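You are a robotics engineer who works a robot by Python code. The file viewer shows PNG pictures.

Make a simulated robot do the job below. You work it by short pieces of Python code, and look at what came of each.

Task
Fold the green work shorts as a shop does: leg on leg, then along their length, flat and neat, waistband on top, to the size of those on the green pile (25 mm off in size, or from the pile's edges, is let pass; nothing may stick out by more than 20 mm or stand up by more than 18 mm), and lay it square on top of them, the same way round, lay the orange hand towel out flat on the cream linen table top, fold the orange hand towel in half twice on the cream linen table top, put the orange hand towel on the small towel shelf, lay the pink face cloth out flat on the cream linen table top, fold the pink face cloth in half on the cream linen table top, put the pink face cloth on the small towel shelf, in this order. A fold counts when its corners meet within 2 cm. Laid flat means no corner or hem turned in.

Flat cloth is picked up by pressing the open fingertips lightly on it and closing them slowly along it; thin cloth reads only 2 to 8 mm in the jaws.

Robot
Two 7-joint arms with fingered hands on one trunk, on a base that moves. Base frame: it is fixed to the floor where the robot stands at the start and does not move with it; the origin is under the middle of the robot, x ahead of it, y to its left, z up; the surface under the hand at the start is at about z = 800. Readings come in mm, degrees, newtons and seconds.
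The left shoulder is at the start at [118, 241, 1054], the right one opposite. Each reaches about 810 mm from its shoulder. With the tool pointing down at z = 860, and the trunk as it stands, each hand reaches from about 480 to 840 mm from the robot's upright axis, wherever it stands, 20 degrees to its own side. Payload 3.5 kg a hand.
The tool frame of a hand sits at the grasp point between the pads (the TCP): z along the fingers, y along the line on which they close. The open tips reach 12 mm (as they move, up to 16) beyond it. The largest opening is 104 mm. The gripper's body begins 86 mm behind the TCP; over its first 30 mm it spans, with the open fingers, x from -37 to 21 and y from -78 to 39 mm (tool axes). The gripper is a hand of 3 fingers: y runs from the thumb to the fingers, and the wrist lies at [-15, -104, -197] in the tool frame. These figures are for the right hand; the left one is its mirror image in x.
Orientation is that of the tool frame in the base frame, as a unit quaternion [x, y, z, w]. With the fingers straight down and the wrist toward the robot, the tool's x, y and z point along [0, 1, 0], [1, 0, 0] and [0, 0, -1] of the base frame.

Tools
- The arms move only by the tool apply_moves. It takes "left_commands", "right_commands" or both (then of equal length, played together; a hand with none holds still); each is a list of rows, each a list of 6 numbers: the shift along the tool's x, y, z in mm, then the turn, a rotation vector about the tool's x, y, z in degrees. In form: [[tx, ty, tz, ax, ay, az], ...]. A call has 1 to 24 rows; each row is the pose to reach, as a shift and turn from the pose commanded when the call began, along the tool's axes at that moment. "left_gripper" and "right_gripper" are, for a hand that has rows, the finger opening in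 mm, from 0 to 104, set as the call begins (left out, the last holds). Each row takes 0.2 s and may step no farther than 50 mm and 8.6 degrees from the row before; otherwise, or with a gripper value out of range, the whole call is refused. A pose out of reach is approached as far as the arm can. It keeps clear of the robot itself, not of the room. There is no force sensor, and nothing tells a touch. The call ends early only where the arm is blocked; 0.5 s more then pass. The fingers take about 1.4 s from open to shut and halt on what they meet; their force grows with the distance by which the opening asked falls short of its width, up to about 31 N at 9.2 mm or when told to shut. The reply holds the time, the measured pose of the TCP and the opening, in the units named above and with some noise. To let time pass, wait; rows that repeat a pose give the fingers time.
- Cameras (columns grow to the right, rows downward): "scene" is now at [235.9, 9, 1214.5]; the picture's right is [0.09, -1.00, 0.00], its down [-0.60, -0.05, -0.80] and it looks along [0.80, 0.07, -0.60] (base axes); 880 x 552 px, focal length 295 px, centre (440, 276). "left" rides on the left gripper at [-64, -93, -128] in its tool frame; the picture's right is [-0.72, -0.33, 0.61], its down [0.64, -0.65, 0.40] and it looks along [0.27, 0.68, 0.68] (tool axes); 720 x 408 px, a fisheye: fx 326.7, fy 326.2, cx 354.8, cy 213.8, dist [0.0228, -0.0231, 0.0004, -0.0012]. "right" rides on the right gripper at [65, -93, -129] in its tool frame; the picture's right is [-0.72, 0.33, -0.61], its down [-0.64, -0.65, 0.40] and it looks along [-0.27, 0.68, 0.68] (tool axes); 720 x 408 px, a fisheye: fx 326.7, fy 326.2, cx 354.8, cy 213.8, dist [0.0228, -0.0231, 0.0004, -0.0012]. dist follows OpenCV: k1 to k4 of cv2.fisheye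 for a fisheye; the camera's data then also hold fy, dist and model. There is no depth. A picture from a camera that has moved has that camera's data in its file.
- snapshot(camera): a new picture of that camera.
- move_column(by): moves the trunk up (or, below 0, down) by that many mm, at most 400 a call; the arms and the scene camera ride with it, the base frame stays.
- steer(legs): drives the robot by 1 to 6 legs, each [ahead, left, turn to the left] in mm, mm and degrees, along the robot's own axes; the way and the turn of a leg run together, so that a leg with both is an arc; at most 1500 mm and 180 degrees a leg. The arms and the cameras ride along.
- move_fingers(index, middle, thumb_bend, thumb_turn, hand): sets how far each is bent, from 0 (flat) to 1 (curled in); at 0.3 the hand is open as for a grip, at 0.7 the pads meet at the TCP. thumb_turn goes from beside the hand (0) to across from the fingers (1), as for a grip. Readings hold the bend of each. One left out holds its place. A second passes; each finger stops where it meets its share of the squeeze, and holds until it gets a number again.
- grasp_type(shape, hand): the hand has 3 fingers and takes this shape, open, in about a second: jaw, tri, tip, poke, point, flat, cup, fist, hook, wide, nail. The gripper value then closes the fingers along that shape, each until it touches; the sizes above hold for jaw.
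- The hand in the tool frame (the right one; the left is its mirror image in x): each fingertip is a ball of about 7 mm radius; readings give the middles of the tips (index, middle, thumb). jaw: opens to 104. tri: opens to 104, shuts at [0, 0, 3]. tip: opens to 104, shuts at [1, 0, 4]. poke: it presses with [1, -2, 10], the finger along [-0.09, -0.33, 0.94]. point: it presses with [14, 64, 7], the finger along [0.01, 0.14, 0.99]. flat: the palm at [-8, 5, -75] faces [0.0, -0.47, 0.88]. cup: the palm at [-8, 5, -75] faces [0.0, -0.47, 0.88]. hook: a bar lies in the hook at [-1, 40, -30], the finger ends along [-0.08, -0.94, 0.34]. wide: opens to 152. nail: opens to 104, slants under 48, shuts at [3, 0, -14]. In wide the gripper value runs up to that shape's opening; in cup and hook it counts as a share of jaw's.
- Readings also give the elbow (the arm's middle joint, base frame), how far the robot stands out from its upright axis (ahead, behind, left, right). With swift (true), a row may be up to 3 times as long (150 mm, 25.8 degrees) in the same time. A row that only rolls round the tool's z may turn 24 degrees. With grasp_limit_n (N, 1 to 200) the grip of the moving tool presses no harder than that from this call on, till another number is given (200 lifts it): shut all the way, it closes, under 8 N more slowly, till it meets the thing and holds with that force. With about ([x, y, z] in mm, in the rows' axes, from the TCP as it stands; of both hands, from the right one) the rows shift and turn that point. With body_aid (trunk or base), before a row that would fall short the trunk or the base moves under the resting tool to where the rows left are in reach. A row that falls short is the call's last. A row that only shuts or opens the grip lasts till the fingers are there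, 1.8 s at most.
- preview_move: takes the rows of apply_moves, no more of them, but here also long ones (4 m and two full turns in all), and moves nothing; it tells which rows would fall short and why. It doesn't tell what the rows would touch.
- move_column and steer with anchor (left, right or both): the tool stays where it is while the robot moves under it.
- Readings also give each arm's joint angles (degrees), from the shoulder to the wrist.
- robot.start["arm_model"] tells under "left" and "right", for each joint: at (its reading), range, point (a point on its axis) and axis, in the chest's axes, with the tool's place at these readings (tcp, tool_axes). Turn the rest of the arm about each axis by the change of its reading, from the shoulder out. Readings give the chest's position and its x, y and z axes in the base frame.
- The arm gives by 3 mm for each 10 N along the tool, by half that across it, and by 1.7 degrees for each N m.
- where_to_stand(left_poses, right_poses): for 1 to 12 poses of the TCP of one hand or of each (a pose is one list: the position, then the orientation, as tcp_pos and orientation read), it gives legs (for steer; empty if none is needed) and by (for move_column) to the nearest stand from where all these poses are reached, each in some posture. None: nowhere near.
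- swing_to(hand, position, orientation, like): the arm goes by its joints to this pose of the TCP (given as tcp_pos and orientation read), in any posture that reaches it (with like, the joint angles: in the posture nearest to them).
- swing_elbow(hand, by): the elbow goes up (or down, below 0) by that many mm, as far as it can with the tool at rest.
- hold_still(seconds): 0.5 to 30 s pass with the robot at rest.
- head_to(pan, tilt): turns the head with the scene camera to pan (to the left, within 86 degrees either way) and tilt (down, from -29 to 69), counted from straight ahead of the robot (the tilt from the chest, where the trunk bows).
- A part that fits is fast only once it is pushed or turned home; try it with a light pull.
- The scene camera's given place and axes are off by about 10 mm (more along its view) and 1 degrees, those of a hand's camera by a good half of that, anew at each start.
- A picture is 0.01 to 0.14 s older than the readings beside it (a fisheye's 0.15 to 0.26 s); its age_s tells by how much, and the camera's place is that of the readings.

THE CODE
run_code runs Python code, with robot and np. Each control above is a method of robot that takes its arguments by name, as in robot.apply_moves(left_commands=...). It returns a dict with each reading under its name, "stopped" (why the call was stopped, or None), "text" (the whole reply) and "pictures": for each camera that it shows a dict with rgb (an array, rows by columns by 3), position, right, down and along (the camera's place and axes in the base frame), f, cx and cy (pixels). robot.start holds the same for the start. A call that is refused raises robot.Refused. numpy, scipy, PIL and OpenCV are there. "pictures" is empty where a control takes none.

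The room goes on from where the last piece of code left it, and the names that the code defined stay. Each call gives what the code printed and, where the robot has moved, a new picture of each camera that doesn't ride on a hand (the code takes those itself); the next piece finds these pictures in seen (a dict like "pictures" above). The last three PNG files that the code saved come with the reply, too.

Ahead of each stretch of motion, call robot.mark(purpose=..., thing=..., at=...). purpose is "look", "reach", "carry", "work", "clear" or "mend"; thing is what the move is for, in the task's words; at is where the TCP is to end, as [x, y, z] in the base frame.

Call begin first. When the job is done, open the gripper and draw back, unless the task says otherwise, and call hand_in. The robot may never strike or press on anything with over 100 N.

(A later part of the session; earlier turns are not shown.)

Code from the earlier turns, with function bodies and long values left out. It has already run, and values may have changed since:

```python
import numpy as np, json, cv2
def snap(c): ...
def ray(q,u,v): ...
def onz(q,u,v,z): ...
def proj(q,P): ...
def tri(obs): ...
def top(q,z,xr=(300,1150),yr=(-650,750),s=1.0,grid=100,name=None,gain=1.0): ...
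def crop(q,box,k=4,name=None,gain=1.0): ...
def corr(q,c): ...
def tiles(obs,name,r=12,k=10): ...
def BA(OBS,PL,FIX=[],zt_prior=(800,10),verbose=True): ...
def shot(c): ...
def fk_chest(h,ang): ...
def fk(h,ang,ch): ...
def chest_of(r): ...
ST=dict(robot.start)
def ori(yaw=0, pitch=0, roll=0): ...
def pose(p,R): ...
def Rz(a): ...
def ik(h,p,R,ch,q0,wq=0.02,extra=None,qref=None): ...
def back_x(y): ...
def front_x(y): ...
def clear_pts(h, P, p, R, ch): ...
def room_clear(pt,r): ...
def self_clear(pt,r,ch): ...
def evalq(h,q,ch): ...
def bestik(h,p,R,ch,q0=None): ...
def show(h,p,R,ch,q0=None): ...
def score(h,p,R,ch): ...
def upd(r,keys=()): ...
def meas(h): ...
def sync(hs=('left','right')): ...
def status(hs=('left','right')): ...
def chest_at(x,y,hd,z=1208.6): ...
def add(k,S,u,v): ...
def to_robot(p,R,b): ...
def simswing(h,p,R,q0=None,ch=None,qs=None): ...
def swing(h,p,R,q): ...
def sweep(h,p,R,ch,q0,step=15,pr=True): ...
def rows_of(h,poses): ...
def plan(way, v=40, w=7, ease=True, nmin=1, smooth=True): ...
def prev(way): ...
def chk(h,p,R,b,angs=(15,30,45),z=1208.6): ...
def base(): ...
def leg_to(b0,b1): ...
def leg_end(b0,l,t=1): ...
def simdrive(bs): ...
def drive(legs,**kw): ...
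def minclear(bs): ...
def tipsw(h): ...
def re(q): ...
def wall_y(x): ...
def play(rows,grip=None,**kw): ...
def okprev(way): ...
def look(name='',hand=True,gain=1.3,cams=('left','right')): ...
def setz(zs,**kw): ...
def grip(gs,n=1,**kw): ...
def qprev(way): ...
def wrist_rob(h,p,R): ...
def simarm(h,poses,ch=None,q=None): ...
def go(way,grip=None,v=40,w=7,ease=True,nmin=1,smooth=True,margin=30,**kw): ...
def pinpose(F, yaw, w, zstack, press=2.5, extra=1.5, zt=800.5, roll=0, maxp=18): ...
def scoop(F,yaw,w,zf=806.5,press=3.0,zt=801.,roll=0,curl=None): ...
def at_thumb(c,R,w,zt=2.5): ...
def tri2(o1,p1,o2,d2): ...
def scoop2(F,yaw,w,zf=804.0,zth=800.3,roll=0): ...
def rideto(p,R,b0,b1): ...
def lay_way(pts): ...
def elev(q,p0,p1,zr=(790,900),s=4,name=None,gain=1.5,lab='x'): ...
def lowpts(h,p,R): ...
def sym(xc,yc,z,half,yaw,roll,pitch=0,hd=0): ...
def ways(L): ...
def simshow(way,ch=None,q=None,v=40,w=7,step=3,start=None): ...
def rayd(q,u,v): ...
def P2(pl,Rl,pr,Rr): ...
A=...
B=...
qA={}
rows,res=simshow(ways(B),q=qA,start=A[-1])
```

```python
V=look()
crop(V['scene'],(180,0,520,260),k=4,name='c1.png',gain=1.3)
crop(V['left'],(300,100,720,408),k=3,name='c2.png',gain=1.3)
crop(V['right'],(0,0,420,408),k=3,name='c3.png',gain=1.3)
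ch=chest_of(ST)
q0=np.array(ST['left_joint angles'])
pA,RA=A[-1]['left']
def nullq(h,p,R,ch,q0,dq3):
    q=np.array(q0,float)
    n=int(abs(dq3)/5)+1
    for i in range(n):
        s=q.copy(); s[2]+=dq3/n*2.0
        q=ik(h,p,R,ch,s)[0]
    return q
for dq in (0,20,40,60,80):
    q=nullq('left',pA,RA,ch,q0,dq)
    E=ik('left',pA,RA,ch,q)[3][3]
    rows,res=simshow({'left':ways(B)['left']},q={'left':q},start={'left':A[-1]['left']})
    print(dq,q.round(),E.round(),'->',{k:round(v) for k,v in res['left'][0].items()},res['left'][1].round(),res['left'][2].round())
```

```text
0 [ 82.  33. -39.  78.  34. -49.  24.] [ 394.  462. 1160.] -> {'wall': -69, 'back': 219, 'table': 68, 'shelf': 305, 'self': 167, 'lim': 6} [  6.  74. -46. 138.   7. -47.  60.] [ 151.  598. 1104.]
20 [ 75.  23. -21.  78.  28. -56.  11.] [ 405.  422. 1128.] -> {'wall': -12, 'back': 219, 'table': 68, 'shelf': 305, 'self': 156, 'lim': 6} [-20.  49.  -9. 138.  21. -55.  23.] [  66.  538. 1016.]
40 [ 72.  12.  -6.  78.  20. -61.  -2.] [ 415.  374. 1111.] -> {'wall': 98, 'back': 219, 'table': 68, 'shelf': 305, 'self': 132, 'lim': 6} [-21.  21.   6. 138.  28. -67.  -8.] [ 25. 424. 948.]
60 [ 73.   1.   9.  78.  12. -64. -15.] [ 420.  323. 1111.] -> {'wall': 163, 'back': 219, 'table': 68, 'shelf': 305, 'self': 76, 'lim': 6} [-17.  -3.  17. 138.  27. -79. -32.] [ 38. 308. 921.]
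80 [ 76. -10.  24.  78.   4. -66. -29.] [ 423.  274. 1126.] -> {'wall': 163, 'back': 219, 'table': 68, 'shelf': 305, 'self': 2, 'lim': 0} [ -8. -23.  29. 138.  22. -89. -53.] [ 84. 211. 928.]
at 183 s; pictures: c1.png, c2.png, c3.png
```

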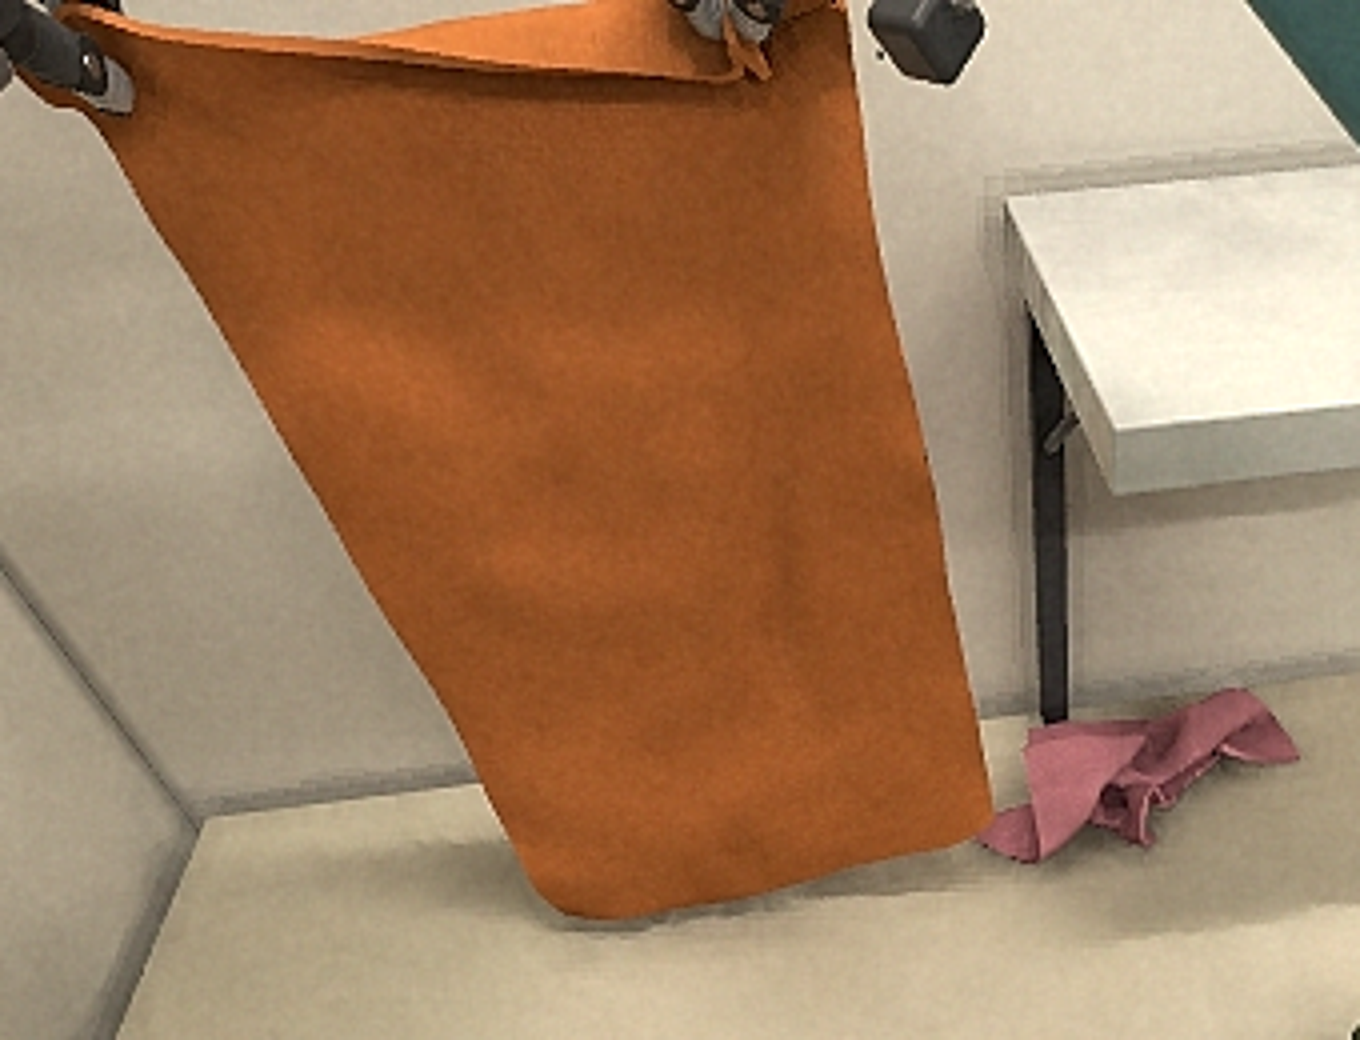

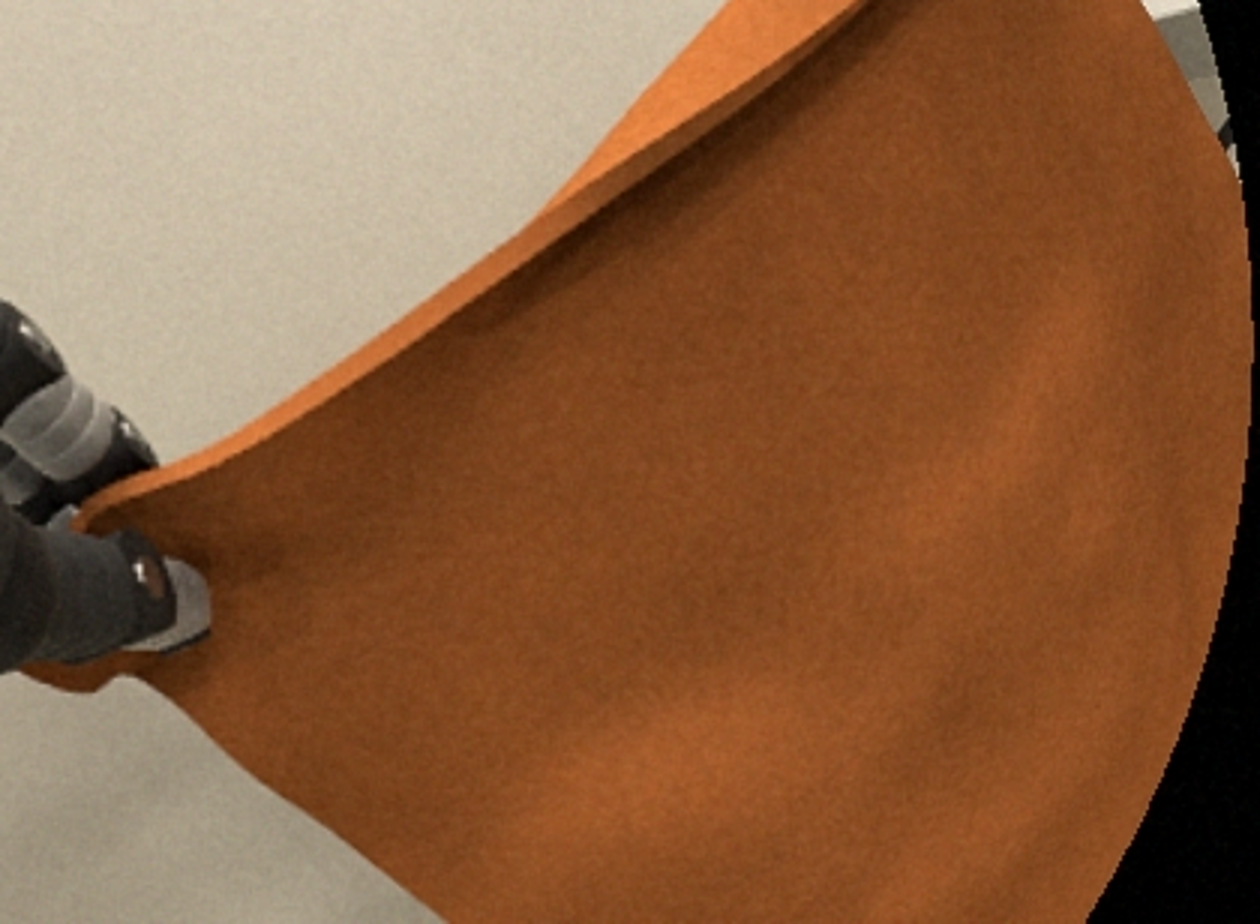

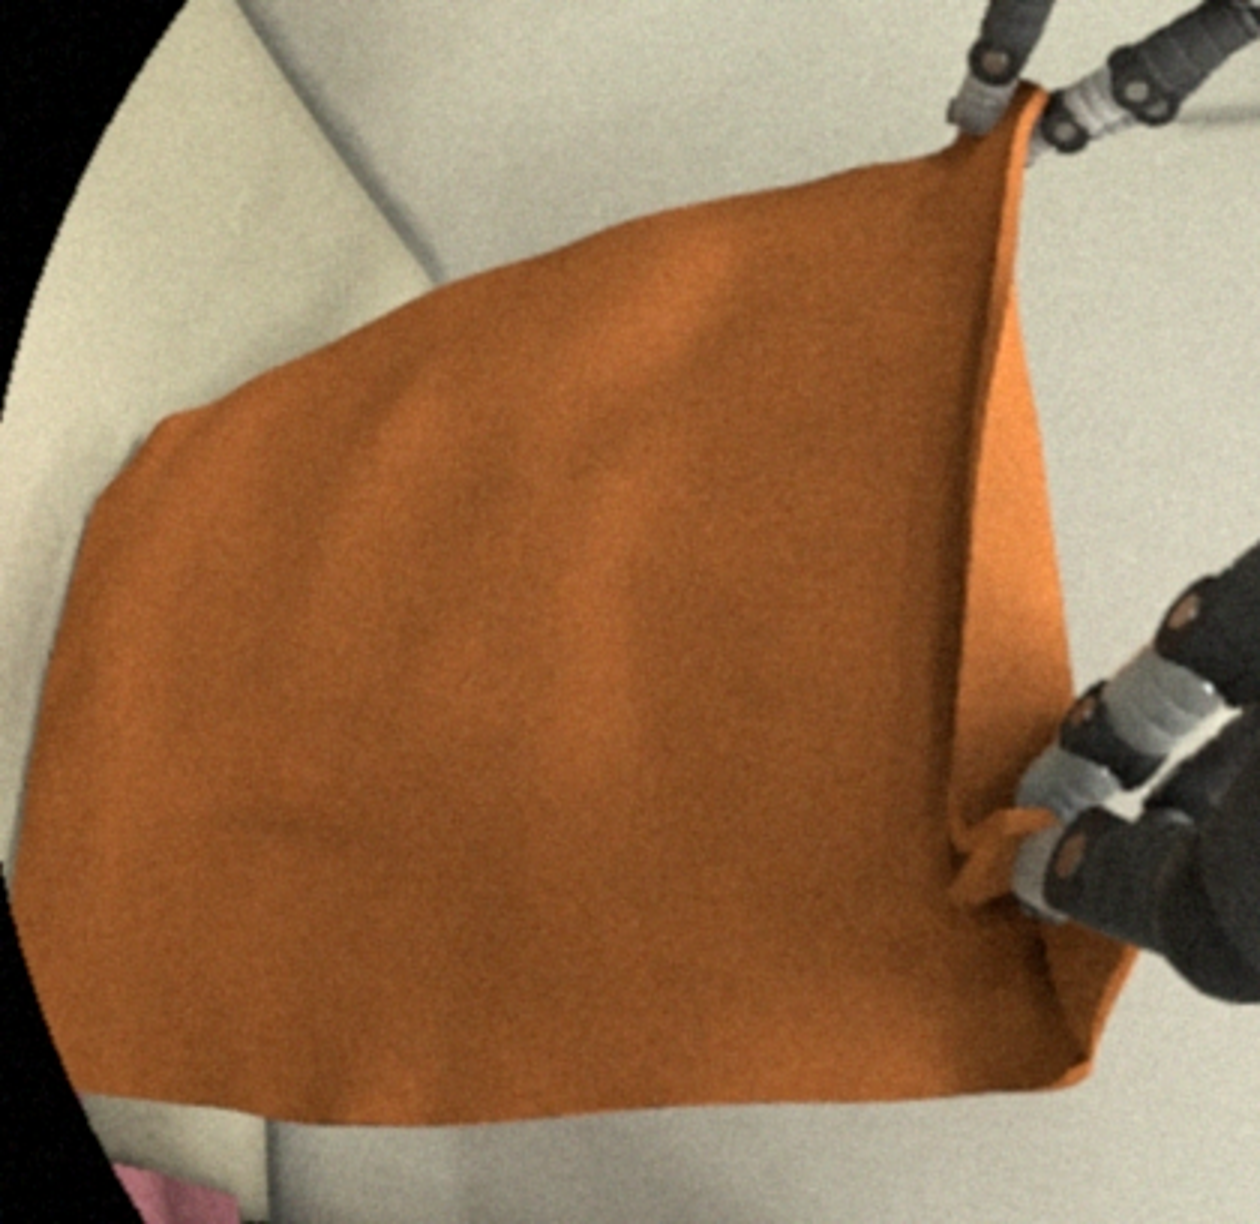

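```python
S,Rr=V['scene'],V['right']
for u,v in [(560,912),(610,920),(750,893),(900,857),(975,838),(992,820)]:
    d=rayd(S,180+u/4,v/4); o=np.array(S['position'])
    print((u,v),onz(S,180+u/4,v/4,802).round(),[ (o+d*((x-o[0])/d[0])).round() for x in (820,840)])
for u,v in [(165,420),(95,505),(50,660),(15,880)]:
    print((u,v),onz(Rr,u/3,v/3,802).round(),onz(Rr,u/3,v/3,820).round())
```

```text
(560, 912) [844. 320. 802.] [array([820., 310., 823.]), array([840., 318., 806.])]
(610, 920) [831. 285. 802.] [array([820., 281., 812.]), array([840., 289., 794.])]
(750, 893) [842. 193. 802.] [array([820., 188., 821.]), array([840., 193., 804.])]
(900, 857) [861.  90. 802.] [array([820.,  89., 837.]), array([840.,  89., 820.])]
(975, 838) [872.  37. 802.] [array([820.,  39., 845.]), array([840.,  38., 829.])]
(992, 820) [890.  23. 802.] [array([820.,  28., 858.]), array([840.,  26., 842.])]
(165, 420) [845. 348. 802.] [838. 336. 820.]
(95, 505) [827. 283. 802.] [820. 274. 820.]
(50, 660) [833. 204. 802.] [826. 198. 820.]
(15, 880) [841. 104. 802.] [834. 102. 820.]
at 183 s; pictures: none, as the robot has not moved
```

```python
B=[P2((828,324,1268),ori(-8,46,0),(824,100,1250),ori(46,32,-36)),
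   P2((848,326,1268),ori(-8,47,0),(840,102,1242),ori(43,36,-33)),
   P2((835,326,1232),ori(-9,44,0),(828,102,1208),ori(45,33,-33)),
   P2((770,326,1180),ori(-11,38,0),(764,102,1160),ori(52,24,-32)),
   P2((630,326,1045),ori(-18,24,0),(624,102,1032),ori(63,10,-24)),
   P2((490,326,905),ori(-26,10,0),(484,102,898),ori(74,0,-12)),
   P2((425,326,845),ori(-30,4,0),(419,102,842),ori(77,0,-7)),
   P2((385,326,822),ori(-30,0,0),(379,102,820),ori(78,0,-3))]
for dq in (40,50):
    q=nullq('left',pA,RA,ch,q0,dq)
    rows,res=simshow(ways(B),q={'left':q,'right':np.array(ST['right_joint angles'])})
    for h in res: print(dq,h,{k:round(v) for k,v in res[h][0].items()},res[h][1].round(),res[h][2].round())
print(len(rows['left']))
print(qprev(ways(B)))
```

```text
40 left {'wall': 81, 'back': 193, 'table': 72, 'shelf': 319, 'self': 137, 'lim': 7} [-20.  24.   8. 137.  37. -74. -16.] [ 35. 441. 952.]
40 right {'wall': 465, 'back': 202, 'table': 70, 'shelf': 100, 'self': 96, 'lim': 18} [ 36.  24. -68. 120.  36. -69.  -2.] [ 284. -265.  964.]
50 left {'wall': 137, 'back': 193, 'table': 72, 'shelf': 319, 'self': 112, 'lim': 7} [-18.  12.  13. 137.  35. -81. -27.] [ 37. 383. 930.]
50 right {'wall': 465, 'back': 202, 'table': 70, 'shelf': 100, 'self': 96, 'lim': 18} [ 36.  24. -68. 120.  36. -69.  -2.] [ 284. -265.  964.]
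19
(True, 'every row is in reach')
at 183 s; pictures: scene
```

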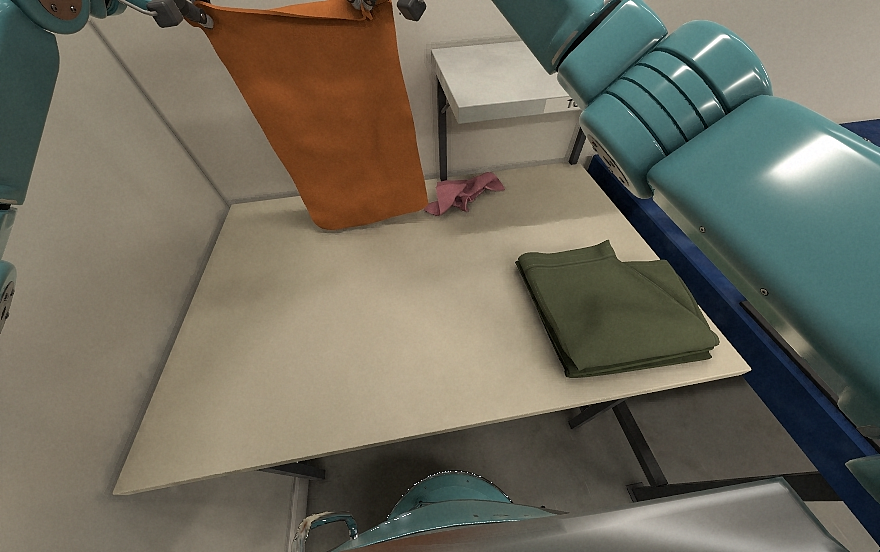

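```python
B=[P2((826,334,1268),ori(-8,46,0),(820,110,1250),ori(46,32,-36)),
   P2((844,343,1268),ori(-8,47,0),(834,119,1242),ori(43,37,-33)),
   P2((832,343,1232),ori(-9,44,0),(823,119,1208),ori(45,34,-33)),
   P2((768,343,1180),ori(-11,38,0),(761,119,1160),ori(52,24,-32)),
   P2((630,343,1045),ori(-18,24,0),(624,119,1032),ori(63,10,-24)),
   P2((490,343,905),ori(-26,10,0),(484,119,898),ori(74,0,-12))]
assert qprev(ways(B))[0]
robot.mark(purpose='carry',thing='orange hand towel: lay it out flat',at=[385,343,822])
r=robot.swing_elbow(hand='left',by=-52); upd(r)
status()
rows,res=simshow(ways(B))
for h in res: print(h,{k:round(v) for k,v in res[h][0].items()},res[h][1].round(),res[h][2].round())
r=go(ways(B),v=30,w=6)
status()
V=look()
top(V['scene'],802,xr=(300,1020),yr=(-100,500),s=1.4,grid=50,name='t.png',gain=1.2)
```

```text
l p [ 815.2  322.2 1249.9] open 0.0 q [ 72  13  -6  78  21 -60  -2] elb [414.0, 377.0, 1112.0] dev [ 0.2  0.2 -0.1] 0.1deg
   tips [[-1.6, 4.1, 3.2], [10.8, 2.9, 5.1], [4.0, -11.6, 4.1]]
r p [ 809.6   98.8 1250.7] open 0.0 q [ 97  -2 -44  48  49 -51 -36] elb [435.0, -138.0, 1227.0] dev [-0.4  0.8  0.7] 0.2deg
   tips [[5.9, 7.3, 4.5], [-13.6, 4.2, 3.3], [1.2, -6.3, 2.1]]
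t 184.8 base [70.2, 75.7, 0.1] chest [113.9, 73.7, 1211.6] head [-7.9, 52.1]
left {'wall': 70, 'back': 198, 'table': 122, 'shelf': 334, 'self': 142, 'lim': 12} [  1.  28.  10. 132.  44. -78. -10.] [134. 458. 943.]
right {'wall': 448, 'back': 208, 'table': 147, 'shelf': 114, 'self': 93, 'lim': 17} [ 51.  16. -63. 112.  38. -76.  -2.] [ 348. -226. 1003.]
l p [490.2 342.5 904.8] open 0.0 q [  1  26  10 132  44 -79 -11] elb [133.0, 453.0, 941.0] dev [ 0.2 -0.5 -0.2] 0.3deg
   tips [[-1.6, 4.1, 3.2], [10.8, 2.9, 5.1], [3.0, -12.3, 4.5]]
r p [484.4 119.5 898.6] open 0.0 q [ 61  20 -74 112  42 -68   6] elb [374.0, -244.0, 1043.0] dev [0.4 0.5 0.6] 0.2deg
   tips [[5.9, 6.9, 4.9], [-12.7, 2.5, 1.9], [1.2, -5.0, 2.4]]
t 189.8 base [70.2, 75.7, 0.1] chest [113.8, 73.4, 1212.4] head [-7.9, 52.1]
at 190 s; pictures: scene, hands.png, t.png
```

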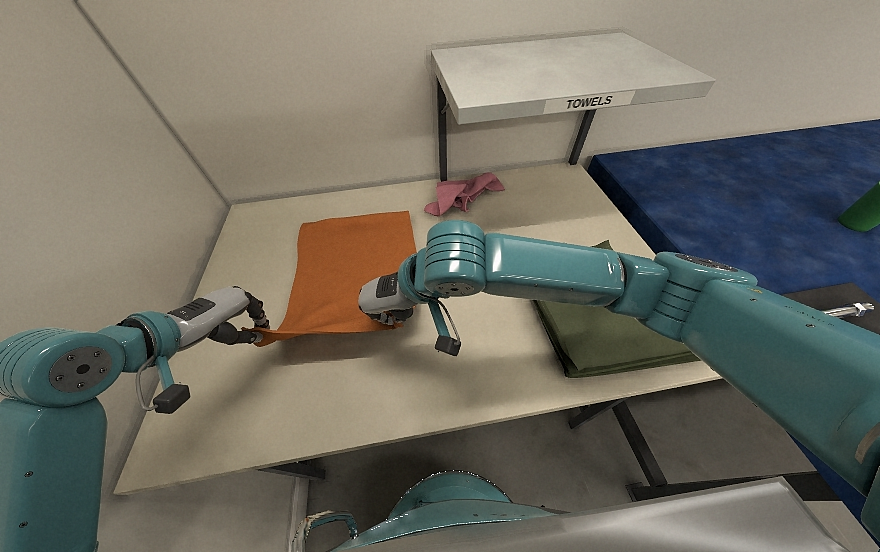

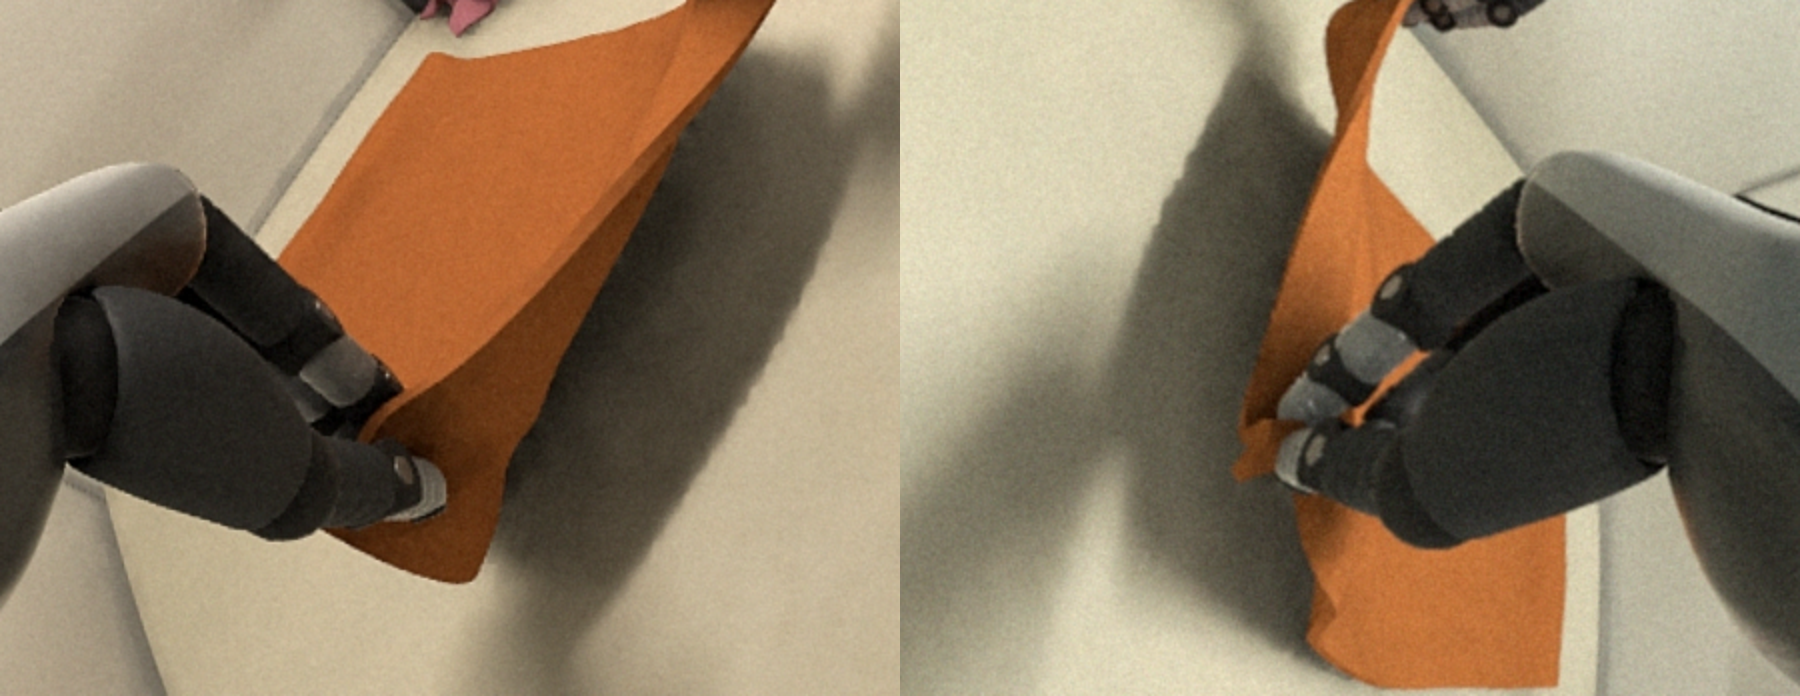

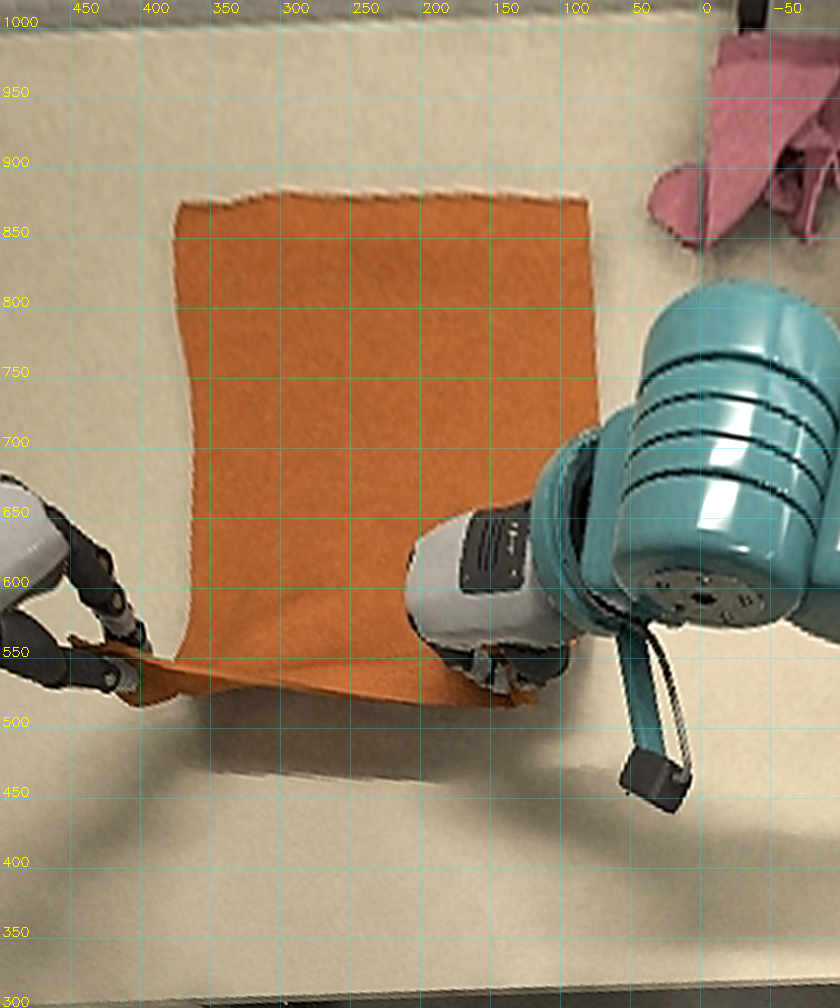

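```python
B2=[P2((425,341,850),ori(-28,4,0),(421,117,848),ori(77,0,-7)),
    P2((378,340,824),ori(-28,-2,0),(374,116,822),ori(80,0,-2))]
rows,res=simshow(ways(B2))
for h in res: print(h,{k:round(v) for k,v in res[h][0].items()},res[h][1].round(),res[h][2].round())
assert qprev(ways(B2))[0]
r=go(ways(B2),v=24,w=6)
status()
V=look()
top(V['scene'],802,xr=(300,1020),yr=(-100,500),s=1.4,grid=50,name='t.png',gain=1.2)
```

```text
left {'wall': 75, 'back': 511, 'table': 75, 'shelf': 450, 'self': 140, 'lim': 6} [-21.  24.  10. 138.  37. -76. -15.] [ 31. 443. 955.]
right {'wall': 449, 'back': 514, 'table': 72, 'shelf': 259, 'self': 95, 'lim': 26} [ 49.  24. -81. 118.  39. -62.   7.] [ 327. -265.  998.]
l p [378.9 339.6 825.2] open 0.0 q [-21  24  10 138  37 -76 -15] elb [31.0, 442.0, 955.0] dev [ 0.9 -0.4  1.2] 0.5deg
   tips [[-1.6, 4.1, 3.2], [10.9, 1.4, 5.1], [2.9, -11.9, 5.0]]
r p [374.6 116.8 822.5] open 0.0 q [ 48  24 -80 118  39 -62   7] elb [326.0, -265.0, 997.0] dev [0.6 0.8 0.5] 0.3deg
   tips [[6.5, 7.2, 4.6], [-12.7, 2.5, 1.9], [1.2, -5.0, 2.4]]
t 191.9 base [70.2, 75.7, 0.1] chest [114.0, 73.4, 1211.8] head [-7.9, 52.1]
at 192 s; pictures: scene, hands.png, t.png
```

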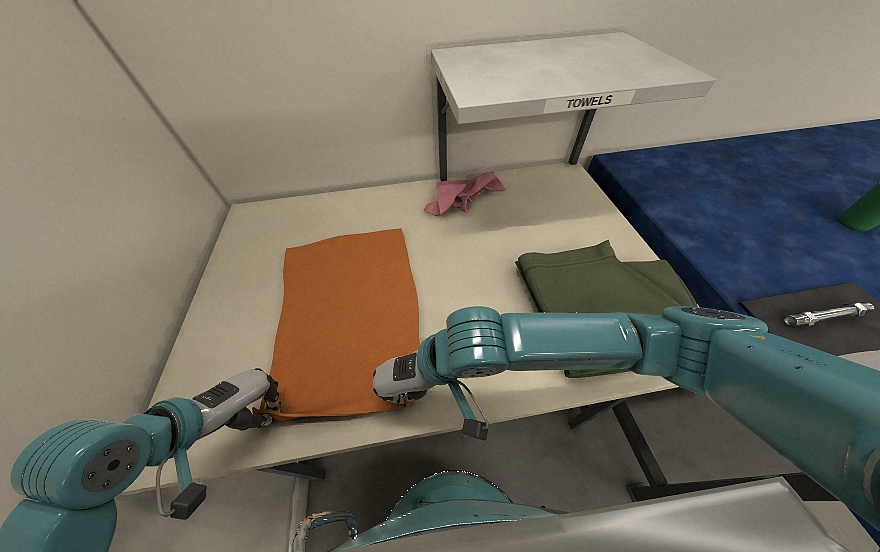

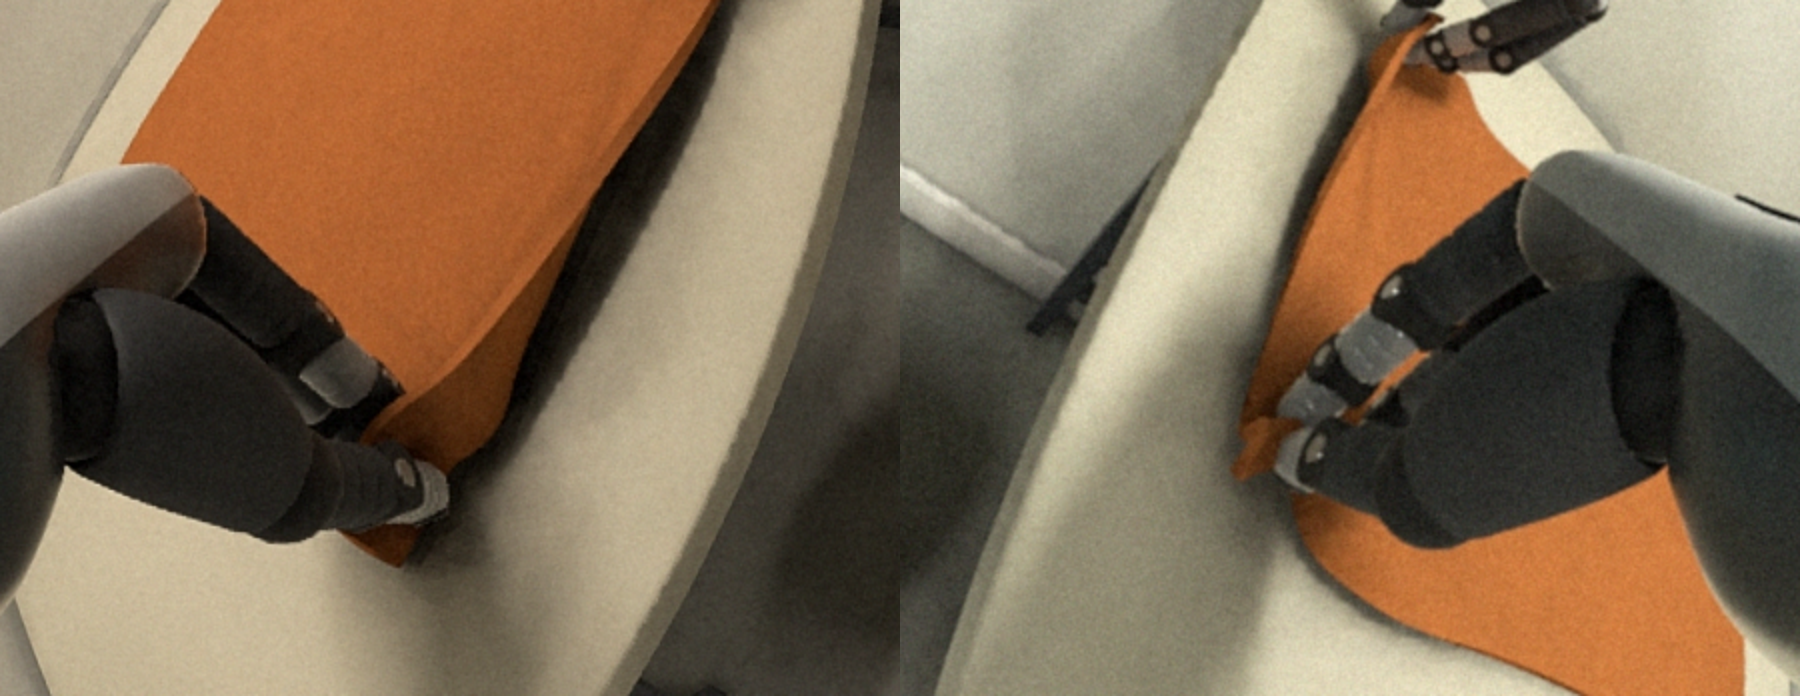

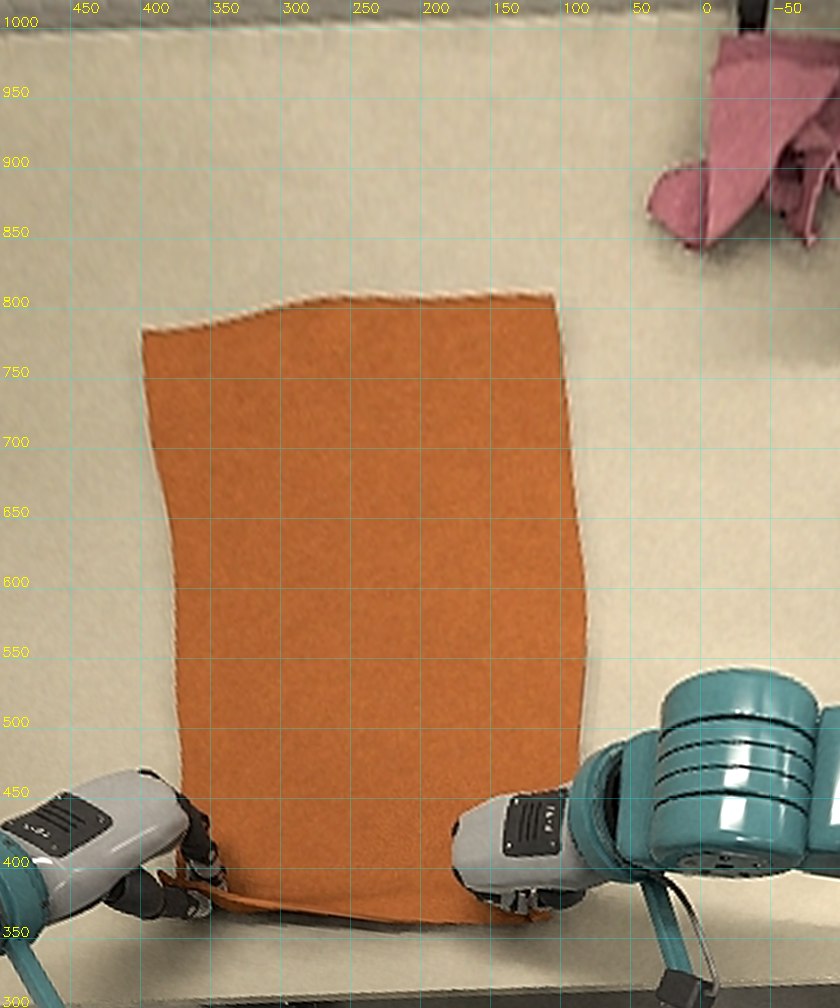

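```python
robot.mark(purpose='clear',thing='orange hand towel',at=[400,345,900])
grip({'left':36,'right':36},grasp_limit_n=14)
C=[P2((370,342,845),ori(-28,0,0),(372,114,845),ori(78,0,-3)),
   P2((400,345,905),ori(-24,10,0),(400,105,905),ori(62,8,-6))]
r=go(ways(C),grip={'left':44,'right':44},v=25,w=7)
status()
V=look()
top(V['scene'],802,xr=(300,900),yr=(0,470),s=1.8,grid=50,name='t.png',gain=1.2)
```

```text
NOTE ['left hand out of reach, approached as far as the arm can: row 3 (row 3: joint 4 at its end (1 is at the shoulder); short by 8.0 mm and 1.0 degrees)']
SHORT/STOP {'left': array([-27.7,  -1.3, -47.6]), 'right': array([-23.7,   6.5, -39.1])}
Traceback (most recent call last):
  File "code129", line 5, in <module>
    r=go(ways(C),grip={'left':44,'right':44},v=25,w=7)
  File "code58", line 25, in go
    return play(rows,grip,**kw)
  File "code32", line 20, in play
    print('SHORT/STOP',{h:(meas(h)[0]-CMD[h][0]).round(1) for h in hs}); sync(hs); raise RuntimeError('move ended short')
                                                                                   ^^^^^^^^^^^^^^^^^^^^^^^^^^^^^^^^^^^^^^
RuntimeError: move ended short
at 194 s; pictures: scene
```

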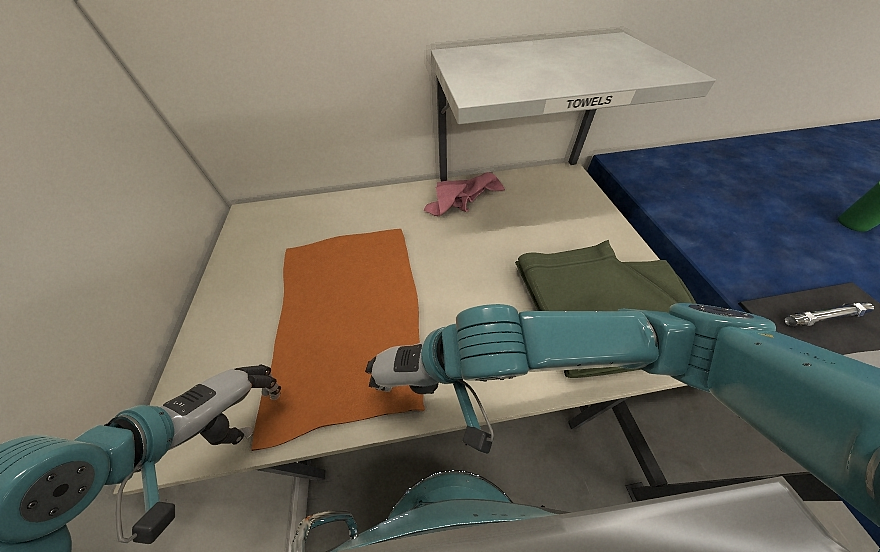

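```python
_go0=go
def go(way,grip=None,**kw):
    ok,txt=qprev(way)
    if not ok:
        print('PREVIEW:',txt); raise RuntimeError('would fall short')
    return _go0(way,grip=grip,**kw)
status()
V=look()
def avgshot(cam,n=5):
    qs=[shot(cam) for _ in range(n)]
    q=qs[-1]; q['rgb']=np.mean([x['rgb'].astype(float) for x in qs],0).astype(np.uint8); return q
S=avgshot('scene')
top(S,803,xr=(280,880),yr=(0,470),s=2,grid=50,name='t.png',gain=1.2)
```

```text
l p [372.3 343.7 857.4] open 41.8 q [-24  25  16 144  42 -75 -15] elb [17.0, 448.0, 965.0] dev [0. 0. 0.] 0.0deg
   tips [[-6.3, 29.3, 3.6], [11.1, 28.9, 4.5], [0.0, -30.4, 3.3]]
r p [376.3 111.5 865.9] open 43.5 q [ 48  25 -78 127  32 -69  17] elb [327.0, -270.0, 1001.0] dev [0. 0. 0.] 0.0deg
   tips [[5.6, 29.4, 4.2], [-10.8, 29.2, 4.4], [-0.7, -28.6, 3.2]]
t 194.3 base [70.2, 75.7, 0.1] chest [114.0, 73.5, 1212.4] head [-7.9, 52.1]
at 194 s; pictures: hands.png, t.png
```

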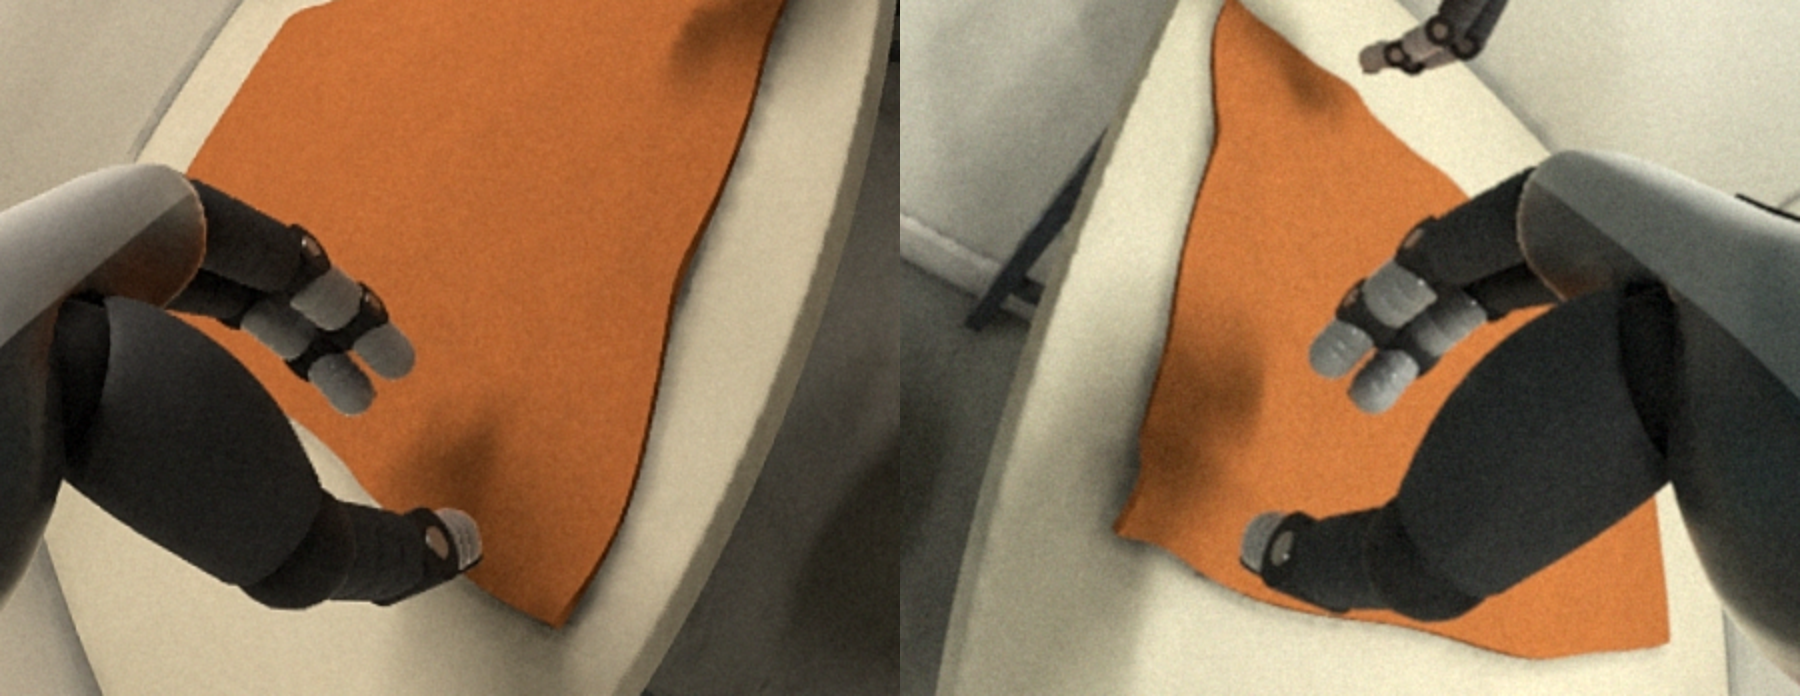

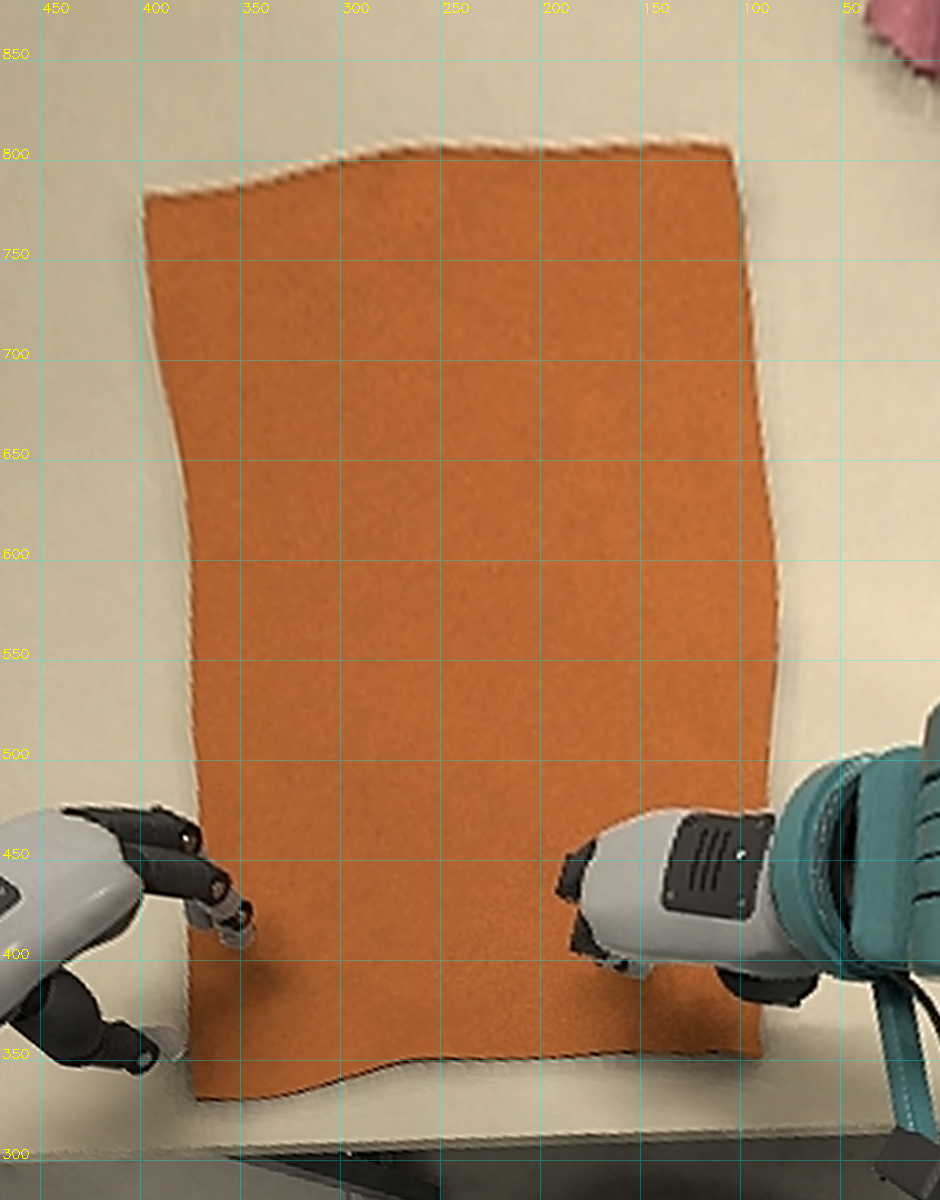

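```python
b1=np.array([155,130,0.])
dB=np.array([*(b1[:2]-base()[:2]),0])
RL1=ori(-3,0,0); RR1=ori(14,0,0)
pL1=np.array([763,376,814.]); pR1=np.array([787,124,814.])
print('L');chk('left',pL1,RL1,b1,z=1212); print('R');chk('right',pR1,RR1,b1,z=1212)
way={'left':[((450,340,885),ori(-20,4,0)),(pL1-dB+[-8,0,72],RL1)],
     'right':[((460,100,900),ori(58,4,0)),(pR1-dB+[-8,0,72],RR1)]}
print(qprev(way))
rows,res=simshow(way)
for h in res: print(h,{k:round(v) for k,v in res[h][0].items()},res[h][1].round(),res[h][2].round())
```

```text
L
   15 [ 35  11  -9  79  12 -69   4] [385 422 962] {'table': 64, 'lim': 33}
   30 [ 38  20 -21  79  19 -66  14] [390 462 976] {'table': 64, 'lim': 42}
   45 [ 43  28 -35  79  26 -63  24] [ 398  496 1000] {'wall': 41, 'table': 64, 'lim': 50}
R
   15 [ 51  -9 -30  52   3 -60  18] [ 442  -47 1014] {'table': 64, 'lim': 13}
   30 [ 55  -4 -43  52  13 -59  26] [ 455  -68 1024] {'table': 64, 'lim': 18}
   45 [ 60   0 -56  52  22 -57  33] [ 468  -85 1039] {'table': 64, 'lim': 22}
(True, 'every row is in reach')
left {'wall': 76, 'back': 313, 'table': 104, 'shelf': 309, 'self': 133, 'lim': 1} [ 39.  14. -10.  90.  14. -82.   7.] [312. 380. 974.]
right {'wall': 459, 'back': 296, 'table': 122, 'shelf': 93, 'self': 81, 'lim': 17} [ 65.   5. -59.  66.  27. -68.  38.] [ 398. -167. 1062.]
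at 194 s; pictures: scene
```

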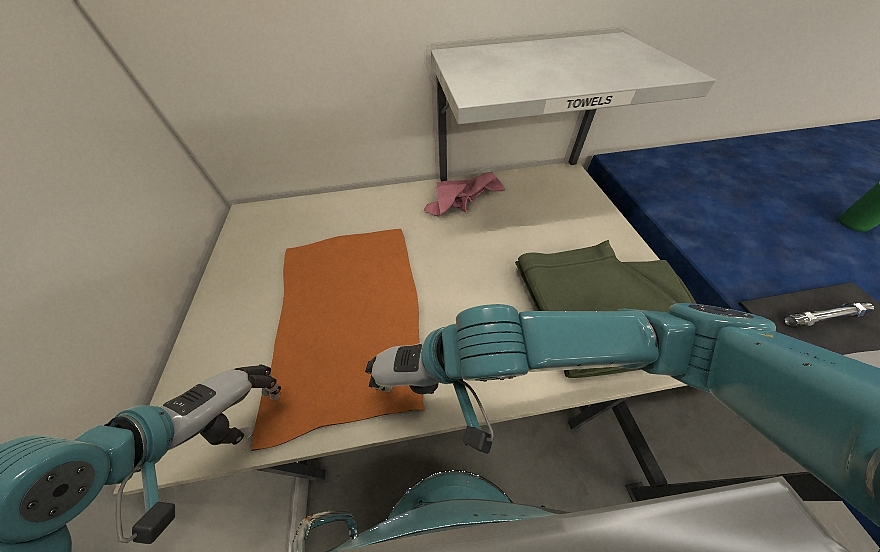

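```python
robot.mark(purpose='reach',thing='orange hand towel: far corners',at=list(pL1))
r=go(way,grip={'left':40,'right':40},v=42,w=8)
legs=simdrive([b1])
r=drive(legs)
status()
V=look()
top(V['left'],804,xr=(700,860),yr=(280,440),s=5,grid=20,name='tl.png',gain=1.2)
top(V['right'],804,xr=(720,880),yr=(60,220),s=5,grid=20,name='tr.png',gain=1.2)
```

```text
[[85. 54. -0.]] {'lwall': 100, 'ltable': 121, 'rtable': 135, 'rshelf': 67}
l p [751.9 374.9 886.1] open 39.5 q [ 38  14 -10  90  14 -82   7] elb [394.0, 434.0, 974.0] dev [0. 0. 0.] 0.0deg
   tips [[-6.5, 26.5, 4.3], [11.0, 27.1, 4.4], [0.4, -27.8, 2.0]]
r p [774.6 121.4 885.7] open 41.2 q [ 64   5 -59  66  27 -68  38] elb [478.0, -114.0, 1059.0] dev [0. 0. 0.] 0.0deg
   tips [[5.9, 26.9, 4.1], [-11.1, 26.9, 3.5], [0.2, -28.2, 3.1]]
t 198.3 base [149.1, 128.2, -0.3] chest [195.1, 126.8, 1212.3] head [-7.9, 52.1]
at 198 s; pictures: scene, hands.png, tl.png, tr.png
```

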